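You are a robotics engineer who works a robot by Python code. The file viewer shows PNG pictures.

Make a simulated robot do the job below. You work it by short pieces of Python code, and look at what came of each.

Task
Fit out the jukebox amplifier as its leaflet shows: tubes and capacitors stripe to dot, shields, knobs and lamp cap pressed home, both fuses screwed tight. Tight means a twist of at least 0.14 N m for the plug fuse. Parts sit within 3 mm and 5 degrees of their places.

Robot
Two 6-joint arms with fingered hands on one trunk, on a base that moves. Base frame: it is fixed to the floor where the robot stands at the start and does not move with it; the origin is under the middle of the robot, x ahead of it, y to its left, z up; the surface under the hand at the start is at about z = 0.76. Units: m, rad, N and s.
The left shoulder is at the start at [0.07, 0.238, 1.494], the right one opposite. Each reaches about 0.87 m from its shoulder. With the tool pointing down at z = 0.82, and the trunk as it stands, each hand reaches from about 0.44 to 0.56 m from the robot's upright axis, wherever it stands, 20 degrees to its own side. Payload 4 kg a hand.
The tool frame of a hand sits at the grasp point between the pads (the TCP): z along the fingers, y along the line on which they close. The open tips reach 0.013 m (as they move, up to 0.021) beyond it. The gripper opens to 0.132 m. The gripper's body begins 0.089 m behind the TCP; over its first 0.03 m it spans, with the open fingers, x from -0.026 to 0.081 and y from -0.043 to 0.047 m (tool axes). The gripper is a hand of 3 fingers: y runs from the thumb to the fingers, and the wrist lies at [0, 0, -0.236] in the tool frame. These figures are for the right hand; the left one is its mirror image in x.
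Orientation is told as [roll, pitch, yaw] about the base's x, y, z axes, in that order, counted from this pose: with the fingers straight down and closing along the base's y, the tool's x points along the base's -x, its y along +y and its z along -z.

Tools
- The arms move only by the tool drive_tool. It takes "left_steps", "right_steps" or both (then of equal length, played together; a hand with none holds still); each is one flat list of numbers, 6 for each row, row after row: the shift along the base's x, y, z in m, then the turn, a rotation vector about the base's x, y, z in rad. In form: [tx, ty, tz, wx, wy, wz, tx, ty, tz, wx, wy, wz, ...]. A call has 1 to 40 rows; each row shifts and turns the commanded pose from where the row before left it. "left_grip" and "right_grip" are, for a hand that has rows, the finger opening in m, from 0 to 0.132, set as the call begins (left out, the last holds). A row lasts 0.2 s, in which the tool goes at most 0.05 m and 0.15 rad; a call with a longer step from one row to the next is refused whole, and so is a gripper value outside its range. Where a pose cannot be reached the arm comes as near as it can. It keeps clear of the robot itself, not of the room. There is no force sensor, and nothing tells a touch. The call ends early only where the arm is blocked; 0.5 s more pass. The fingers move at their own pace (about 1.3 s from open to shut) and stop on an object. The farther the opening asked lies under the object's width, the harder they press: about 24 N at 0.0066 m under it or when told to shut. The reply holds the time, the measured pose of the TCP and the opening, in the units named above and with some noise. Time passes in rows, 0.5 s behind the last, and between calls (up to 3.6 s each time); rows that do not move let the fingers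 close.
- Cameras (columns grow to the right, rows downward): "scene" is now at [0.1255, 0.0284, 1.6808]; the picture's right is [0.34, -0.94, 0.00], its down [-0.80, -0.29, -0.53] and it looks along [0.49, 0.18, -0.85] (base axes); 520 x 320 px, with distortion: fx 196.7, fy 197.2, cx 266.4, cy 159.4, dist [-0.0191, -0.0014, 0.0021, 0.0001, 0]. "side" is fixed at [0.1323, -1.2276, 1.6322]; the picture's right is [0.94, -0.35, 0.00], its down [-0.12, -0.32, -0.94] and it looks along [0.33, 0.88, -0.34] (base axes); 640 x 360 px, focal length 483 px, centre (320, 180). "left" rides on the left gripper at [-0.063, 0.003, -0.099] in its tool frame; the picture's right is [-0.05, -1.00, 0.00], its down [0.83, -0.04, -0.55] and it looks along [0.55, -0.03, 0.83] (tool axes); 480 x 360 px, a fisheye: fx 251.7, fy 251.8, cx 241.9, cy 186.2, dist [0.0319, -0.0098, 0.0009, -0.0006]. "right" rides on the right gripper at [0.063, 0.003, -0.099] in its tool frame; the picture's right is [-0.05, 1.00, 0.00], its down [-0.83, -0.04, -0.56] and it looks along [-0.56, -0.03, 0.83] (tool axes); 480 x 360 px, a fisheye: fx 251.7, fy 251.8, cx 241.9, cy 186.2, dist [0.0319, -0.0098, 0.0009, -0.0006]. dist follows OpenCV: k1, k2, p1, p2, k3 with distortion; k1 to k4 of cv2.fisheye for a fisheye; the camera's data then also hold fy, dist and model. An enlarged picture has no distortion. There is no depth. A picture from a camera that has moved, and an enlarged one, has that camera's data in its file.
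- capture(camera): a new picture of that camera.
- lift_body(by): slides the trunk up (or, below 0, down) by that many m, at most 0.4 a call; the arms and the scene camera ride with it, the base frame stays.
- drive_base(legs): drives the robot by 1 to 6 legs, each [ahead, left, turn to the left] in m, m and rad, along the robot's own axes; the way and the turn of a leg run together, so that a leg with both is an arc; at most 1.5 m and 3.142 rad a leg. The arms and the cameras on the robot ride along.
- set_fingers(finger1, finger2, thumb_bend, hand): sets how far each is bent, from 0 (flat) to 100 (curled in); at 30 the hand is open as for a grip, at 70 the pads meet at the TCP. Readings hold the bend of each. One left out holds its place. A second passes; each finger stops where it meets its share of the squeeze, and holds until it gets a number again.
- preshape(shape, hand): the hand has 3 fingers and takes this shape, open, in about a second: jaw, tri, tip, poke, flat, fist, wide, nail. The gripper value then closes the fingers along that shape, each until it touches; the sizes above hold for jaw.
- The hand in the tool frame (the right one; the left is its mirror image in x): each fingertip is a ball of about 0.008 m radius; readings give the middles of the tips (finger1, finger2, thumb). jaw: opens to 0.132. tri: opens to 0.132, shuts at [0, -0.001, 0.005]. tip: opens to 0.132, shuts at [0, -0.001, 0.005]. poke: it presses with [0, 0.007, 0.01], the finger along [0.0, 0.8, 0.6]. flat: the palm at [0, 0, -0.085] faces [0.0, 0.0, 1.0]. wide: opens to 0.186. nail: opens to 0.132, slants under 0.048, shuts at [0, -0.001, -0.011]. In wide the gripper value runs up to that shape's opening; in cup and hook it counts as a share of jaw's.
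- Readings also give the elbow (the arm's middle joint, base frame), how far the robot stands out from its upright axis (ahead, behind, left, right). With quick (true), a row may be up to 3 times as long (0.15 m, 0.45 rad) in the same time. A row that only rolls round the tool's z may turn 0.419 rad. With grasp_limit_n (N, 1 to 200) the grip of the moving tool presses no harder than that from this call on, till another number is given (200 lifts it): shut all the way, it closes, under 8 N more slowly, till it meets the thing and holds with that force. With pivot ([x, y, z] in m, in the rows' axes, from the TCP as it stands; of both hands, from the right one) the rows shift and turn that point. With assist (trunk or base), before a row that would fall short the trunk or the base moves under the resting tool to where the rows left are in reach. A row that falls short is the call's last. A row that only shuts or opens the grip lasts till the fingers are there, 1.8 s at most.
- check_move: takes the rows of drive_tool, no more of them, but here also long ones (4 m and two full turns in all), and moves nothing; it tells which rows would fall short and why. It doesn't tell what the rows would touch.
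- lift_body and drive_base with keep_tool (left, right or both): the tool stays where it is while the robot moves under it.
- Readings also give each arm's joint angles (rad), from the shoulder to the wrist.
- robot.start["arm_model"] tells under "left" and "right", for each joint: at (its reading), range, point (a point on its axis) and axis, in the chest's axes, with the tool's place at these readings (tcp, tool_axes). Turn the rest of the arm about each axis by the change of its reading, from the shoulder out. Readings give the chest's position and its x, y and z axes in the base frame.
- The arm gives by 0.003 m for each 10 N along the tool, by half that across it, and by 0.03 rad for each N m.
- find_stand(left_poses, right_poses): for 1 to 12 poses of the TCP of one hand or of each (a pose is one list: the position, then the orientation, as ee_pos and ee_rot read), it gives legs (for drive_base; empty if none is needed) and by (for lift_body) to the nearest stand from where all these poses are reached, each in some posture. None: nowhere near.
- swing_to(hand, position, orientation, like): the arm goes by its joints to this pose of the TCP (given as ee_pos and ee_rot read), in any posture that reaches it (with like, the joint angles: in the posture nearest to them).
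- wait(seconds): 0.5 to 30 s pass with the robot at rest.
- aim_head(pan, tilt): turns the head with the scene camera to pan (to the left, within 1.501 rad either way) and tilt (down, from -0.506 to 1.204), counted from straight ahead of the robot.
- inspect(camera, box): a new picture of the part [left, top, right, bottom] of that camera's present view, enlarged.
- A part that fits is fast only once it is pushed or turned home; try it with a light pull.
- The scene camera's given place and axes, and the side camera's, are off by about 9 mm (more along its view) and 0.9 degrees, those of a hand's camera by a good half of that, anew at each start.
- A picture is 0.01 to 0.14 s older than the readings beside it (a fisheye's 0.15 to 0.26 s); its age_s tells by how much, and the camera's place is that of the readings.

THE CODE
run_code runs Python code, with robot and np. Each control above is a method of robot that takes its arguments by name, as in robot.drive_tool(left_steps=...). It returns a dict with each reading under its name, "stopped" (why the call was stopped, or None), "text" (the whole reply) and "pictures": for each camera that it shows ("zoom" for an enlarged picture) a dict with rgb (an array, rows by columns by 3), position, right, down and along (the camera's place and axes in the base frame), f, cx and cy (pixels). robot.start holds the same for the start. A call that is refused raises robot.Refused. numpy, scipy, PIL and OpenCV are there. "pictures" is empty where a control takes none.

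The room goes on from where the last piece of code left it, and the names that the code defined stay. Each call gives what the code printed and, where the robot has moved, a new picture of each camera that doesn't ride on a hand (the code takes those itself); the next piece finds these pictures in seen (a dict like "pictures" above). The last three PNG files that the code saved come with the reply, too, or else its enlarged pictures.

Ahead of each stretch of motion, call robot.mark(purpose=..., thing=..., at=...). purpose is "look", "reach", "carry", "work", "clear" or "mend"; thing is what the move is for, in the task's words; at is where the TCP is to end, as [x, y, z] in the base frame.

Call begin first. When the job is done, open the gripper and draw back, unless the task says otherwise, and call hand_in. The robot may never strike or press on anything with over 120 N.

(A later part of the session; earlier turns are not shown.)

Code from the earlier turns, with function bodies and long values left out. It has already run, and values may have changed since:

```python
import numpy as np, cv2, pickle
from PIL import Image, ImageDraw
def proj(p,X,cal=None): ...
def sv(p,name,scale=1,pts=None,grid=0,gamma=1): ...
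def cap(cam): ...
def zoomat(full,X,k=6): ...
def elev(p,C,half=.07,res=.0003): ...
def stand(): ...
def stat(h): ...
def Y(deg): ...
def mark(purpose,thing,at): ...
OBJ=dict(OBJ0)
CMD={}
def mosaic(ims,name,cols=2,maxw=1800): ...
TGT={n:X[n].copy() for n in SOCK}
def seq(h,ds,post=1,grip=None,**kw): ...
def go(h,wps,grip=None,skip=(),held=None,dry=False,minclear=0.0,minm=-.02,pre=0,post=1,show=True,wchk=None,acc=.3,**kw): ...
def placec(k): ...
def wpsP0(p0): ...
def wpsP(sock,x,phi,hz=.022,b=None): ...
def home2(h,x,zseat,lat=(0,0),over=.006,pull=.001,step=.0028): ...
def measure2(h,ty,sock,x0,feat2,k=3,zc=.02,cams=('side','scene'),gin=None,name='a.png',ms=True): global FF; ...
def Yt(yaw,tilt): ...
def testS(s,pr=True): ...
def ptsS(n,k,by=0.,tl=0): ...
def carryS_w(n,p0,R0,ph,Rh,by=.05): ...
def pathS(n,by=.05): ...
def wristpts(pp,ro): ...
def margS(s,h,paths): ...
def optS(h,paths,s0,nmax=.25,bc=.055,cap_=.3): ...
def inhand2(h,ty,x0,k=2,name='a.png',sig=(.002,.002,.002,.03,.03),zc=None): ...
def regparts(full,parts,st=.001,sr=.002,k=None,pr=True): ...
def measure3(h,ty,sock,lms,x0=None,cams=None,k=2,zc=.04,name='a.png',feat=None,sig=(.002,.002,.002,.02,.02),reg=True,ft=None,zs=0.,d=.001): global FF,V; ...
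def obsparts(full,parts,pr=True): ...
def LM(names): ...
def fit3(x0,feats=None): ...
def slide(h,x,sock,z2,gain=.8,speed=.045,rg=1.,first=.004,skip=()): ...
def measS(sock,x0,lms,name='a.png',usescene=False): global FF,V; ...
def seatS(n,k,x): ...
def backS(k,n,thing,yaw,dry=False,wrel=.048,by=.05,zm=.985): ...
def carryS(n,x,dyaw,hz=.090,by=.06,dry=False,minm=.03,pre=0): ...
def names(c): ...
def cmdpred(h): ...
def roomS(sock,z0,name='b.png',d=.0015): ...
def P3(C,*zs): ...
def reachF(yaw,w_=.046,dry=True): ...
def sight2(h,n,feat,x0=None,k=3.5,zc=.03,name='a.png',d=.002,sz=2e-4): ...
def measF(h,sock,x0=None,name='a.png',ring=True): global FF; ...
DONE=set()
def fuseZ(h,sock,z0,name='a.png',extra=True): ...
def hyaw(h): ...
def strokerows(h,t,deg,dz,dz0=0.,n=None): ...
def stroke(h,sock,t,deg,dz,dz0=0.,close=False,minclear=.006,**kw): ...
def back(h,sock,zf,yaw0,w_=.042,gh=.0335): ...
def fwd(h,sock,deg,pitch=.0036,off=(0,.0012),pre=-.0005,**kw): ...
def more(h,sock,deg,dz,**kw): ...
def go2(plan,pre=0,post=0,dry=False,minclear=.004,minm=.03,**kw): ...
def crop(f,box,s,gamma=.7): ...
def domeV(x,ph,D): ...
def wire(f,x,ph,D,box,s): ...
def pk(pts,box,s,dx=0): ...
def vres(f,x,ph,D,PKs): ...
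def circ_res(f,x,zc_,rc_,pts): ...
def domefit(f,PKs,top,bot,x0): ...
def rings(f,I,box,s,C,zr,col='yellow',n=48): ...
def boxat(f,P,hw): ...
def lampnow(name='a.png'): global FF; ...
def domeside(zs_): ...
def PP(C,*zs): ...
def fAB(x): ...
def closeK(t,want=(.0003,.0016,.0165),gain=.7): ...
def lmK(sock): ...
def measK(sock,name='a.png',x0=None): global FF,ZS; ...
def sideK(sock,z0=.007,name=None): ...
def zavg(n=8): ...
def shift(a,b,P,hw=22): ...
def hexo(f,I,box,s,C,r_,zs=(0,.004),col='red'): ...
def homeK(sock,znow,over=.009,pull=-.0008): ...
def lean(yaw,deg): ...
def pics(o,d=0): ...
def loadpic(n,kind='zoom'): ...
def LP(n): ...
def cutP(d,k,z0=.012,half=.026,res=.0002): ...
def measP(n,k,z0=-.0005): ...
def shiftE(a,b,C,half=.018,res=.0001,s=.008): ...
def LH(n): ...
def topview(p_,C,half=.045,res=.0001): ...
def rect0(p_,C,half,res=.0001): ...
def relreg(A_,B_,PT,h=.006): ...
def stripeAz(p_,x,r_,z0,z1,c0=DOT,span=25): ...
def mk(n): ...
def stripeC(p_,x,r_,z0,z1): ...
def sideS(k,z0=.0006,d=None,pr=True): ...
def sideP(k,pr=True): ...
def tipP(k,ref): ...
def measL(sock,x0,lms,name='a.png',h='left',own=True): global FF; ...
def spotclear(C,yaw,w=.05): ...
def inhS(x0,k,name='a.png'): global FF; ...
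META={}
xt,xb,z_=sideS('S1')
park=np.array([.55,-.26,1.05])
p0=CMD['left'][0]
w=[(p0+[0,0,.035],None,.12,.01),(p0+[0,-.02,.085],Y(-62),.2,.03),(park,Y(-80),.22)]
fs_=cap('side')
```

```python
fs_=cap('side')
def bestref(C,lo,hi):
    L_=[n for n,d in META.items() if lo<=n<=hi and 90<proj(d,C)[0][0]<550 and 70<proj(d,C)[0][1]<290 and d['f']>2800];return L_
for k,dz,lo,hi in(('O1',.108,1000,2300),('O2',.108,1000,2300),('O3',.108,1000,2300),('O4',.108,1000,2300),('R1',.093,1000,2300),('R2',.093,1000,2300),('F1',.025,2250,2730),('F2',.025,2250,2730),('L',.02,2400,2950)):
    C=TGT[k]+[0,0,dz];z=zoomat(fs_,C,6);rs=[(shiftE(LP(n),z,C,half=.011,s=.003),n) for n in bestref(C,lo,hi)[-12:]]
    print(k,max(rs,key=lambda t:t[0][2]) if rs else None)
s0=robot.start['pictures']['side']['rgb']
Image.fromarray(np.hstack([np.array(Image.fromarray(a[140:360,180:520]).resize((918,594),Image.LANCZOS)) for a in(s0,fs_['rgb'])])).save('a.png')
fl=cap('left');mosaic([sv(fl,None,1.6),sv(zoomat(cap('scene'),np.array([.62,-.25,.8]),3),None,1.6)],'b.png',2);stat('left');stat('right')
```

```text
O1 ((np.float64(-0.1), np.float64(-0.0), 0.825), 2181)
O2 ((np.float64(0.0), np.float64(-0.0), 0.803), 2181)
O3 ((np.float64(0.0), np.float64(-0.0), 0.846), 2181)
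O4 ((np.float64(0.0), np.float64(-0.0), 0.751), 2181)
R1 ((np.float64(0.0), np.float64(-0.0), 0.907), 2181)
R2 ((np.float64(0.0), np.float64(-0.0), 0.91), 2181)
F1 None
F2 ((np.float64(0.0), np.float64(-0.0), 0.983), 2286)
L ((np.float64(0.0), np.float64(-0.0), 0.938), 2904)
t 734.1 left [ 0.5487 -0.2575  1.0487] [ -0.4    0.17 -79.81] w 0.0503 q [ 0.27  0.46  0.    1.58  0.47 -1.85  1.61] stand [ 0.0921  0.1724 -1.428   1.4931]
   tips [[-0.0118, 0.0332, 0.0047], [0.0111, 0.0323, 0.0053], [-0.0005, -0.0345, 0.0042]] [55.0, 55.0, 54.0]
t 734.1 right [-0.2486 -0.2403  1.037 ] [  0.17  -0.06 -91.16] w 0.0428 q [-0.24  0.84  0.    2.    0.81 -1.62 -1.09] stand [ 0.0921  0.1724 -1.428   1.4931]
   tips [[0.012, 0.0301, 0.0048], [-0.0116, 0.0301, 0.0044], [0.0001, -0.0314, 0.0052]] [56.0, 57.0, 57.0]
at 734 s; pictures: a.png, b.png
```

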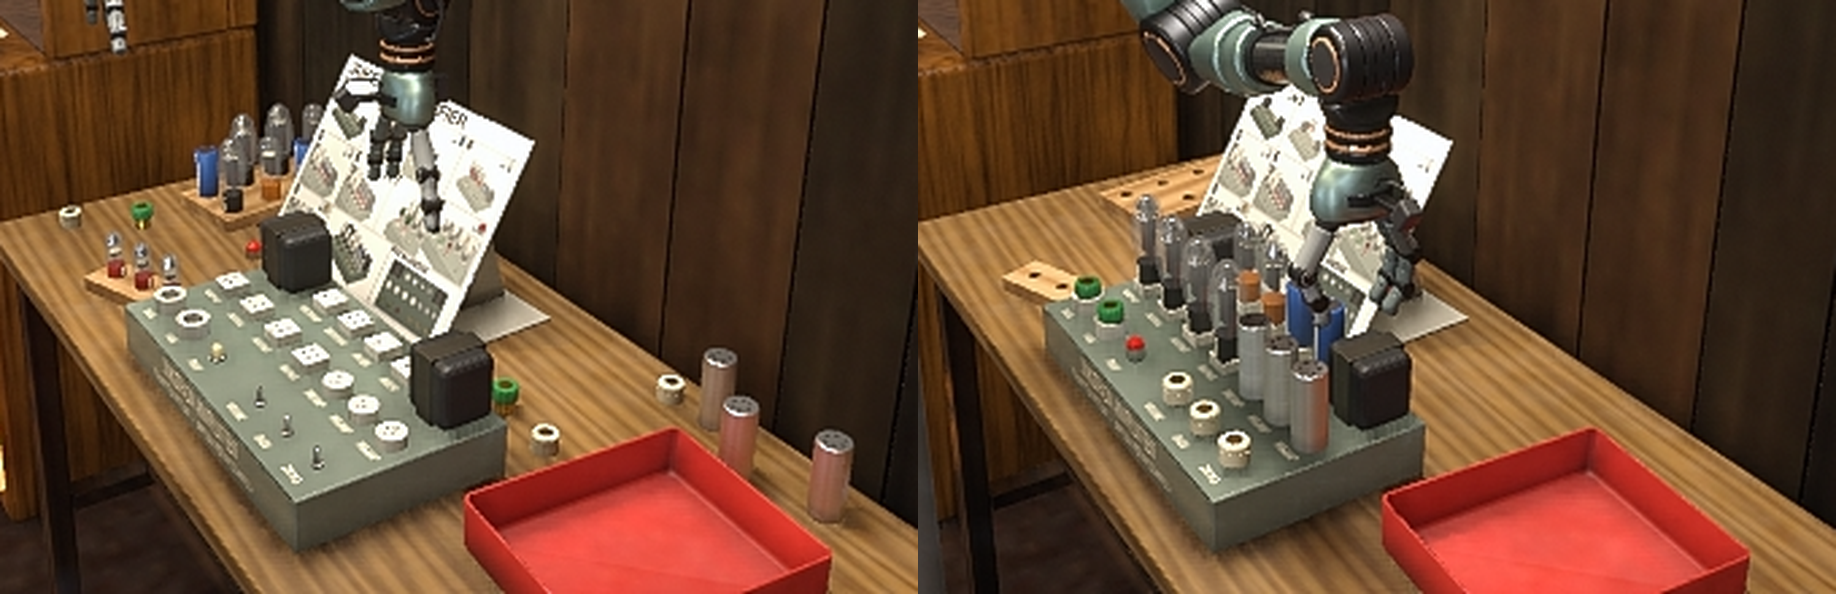

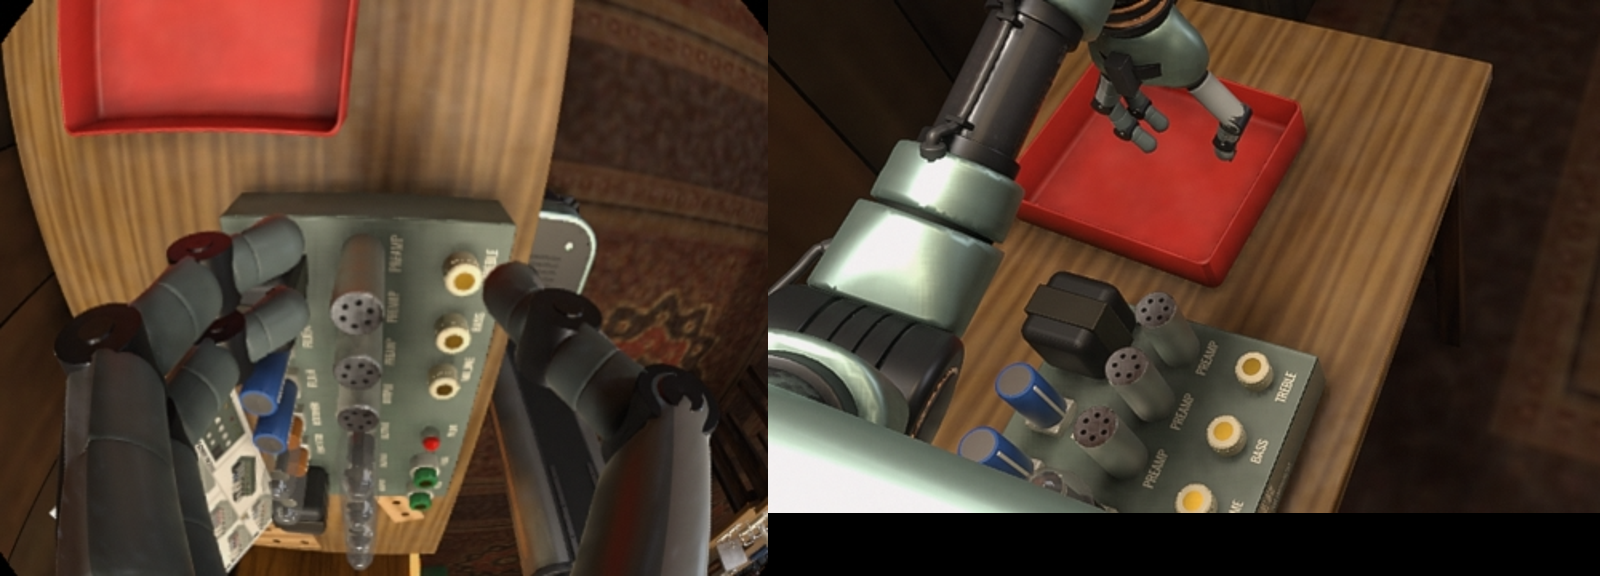

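Request:
hand_in()

```text
Handed in.
```

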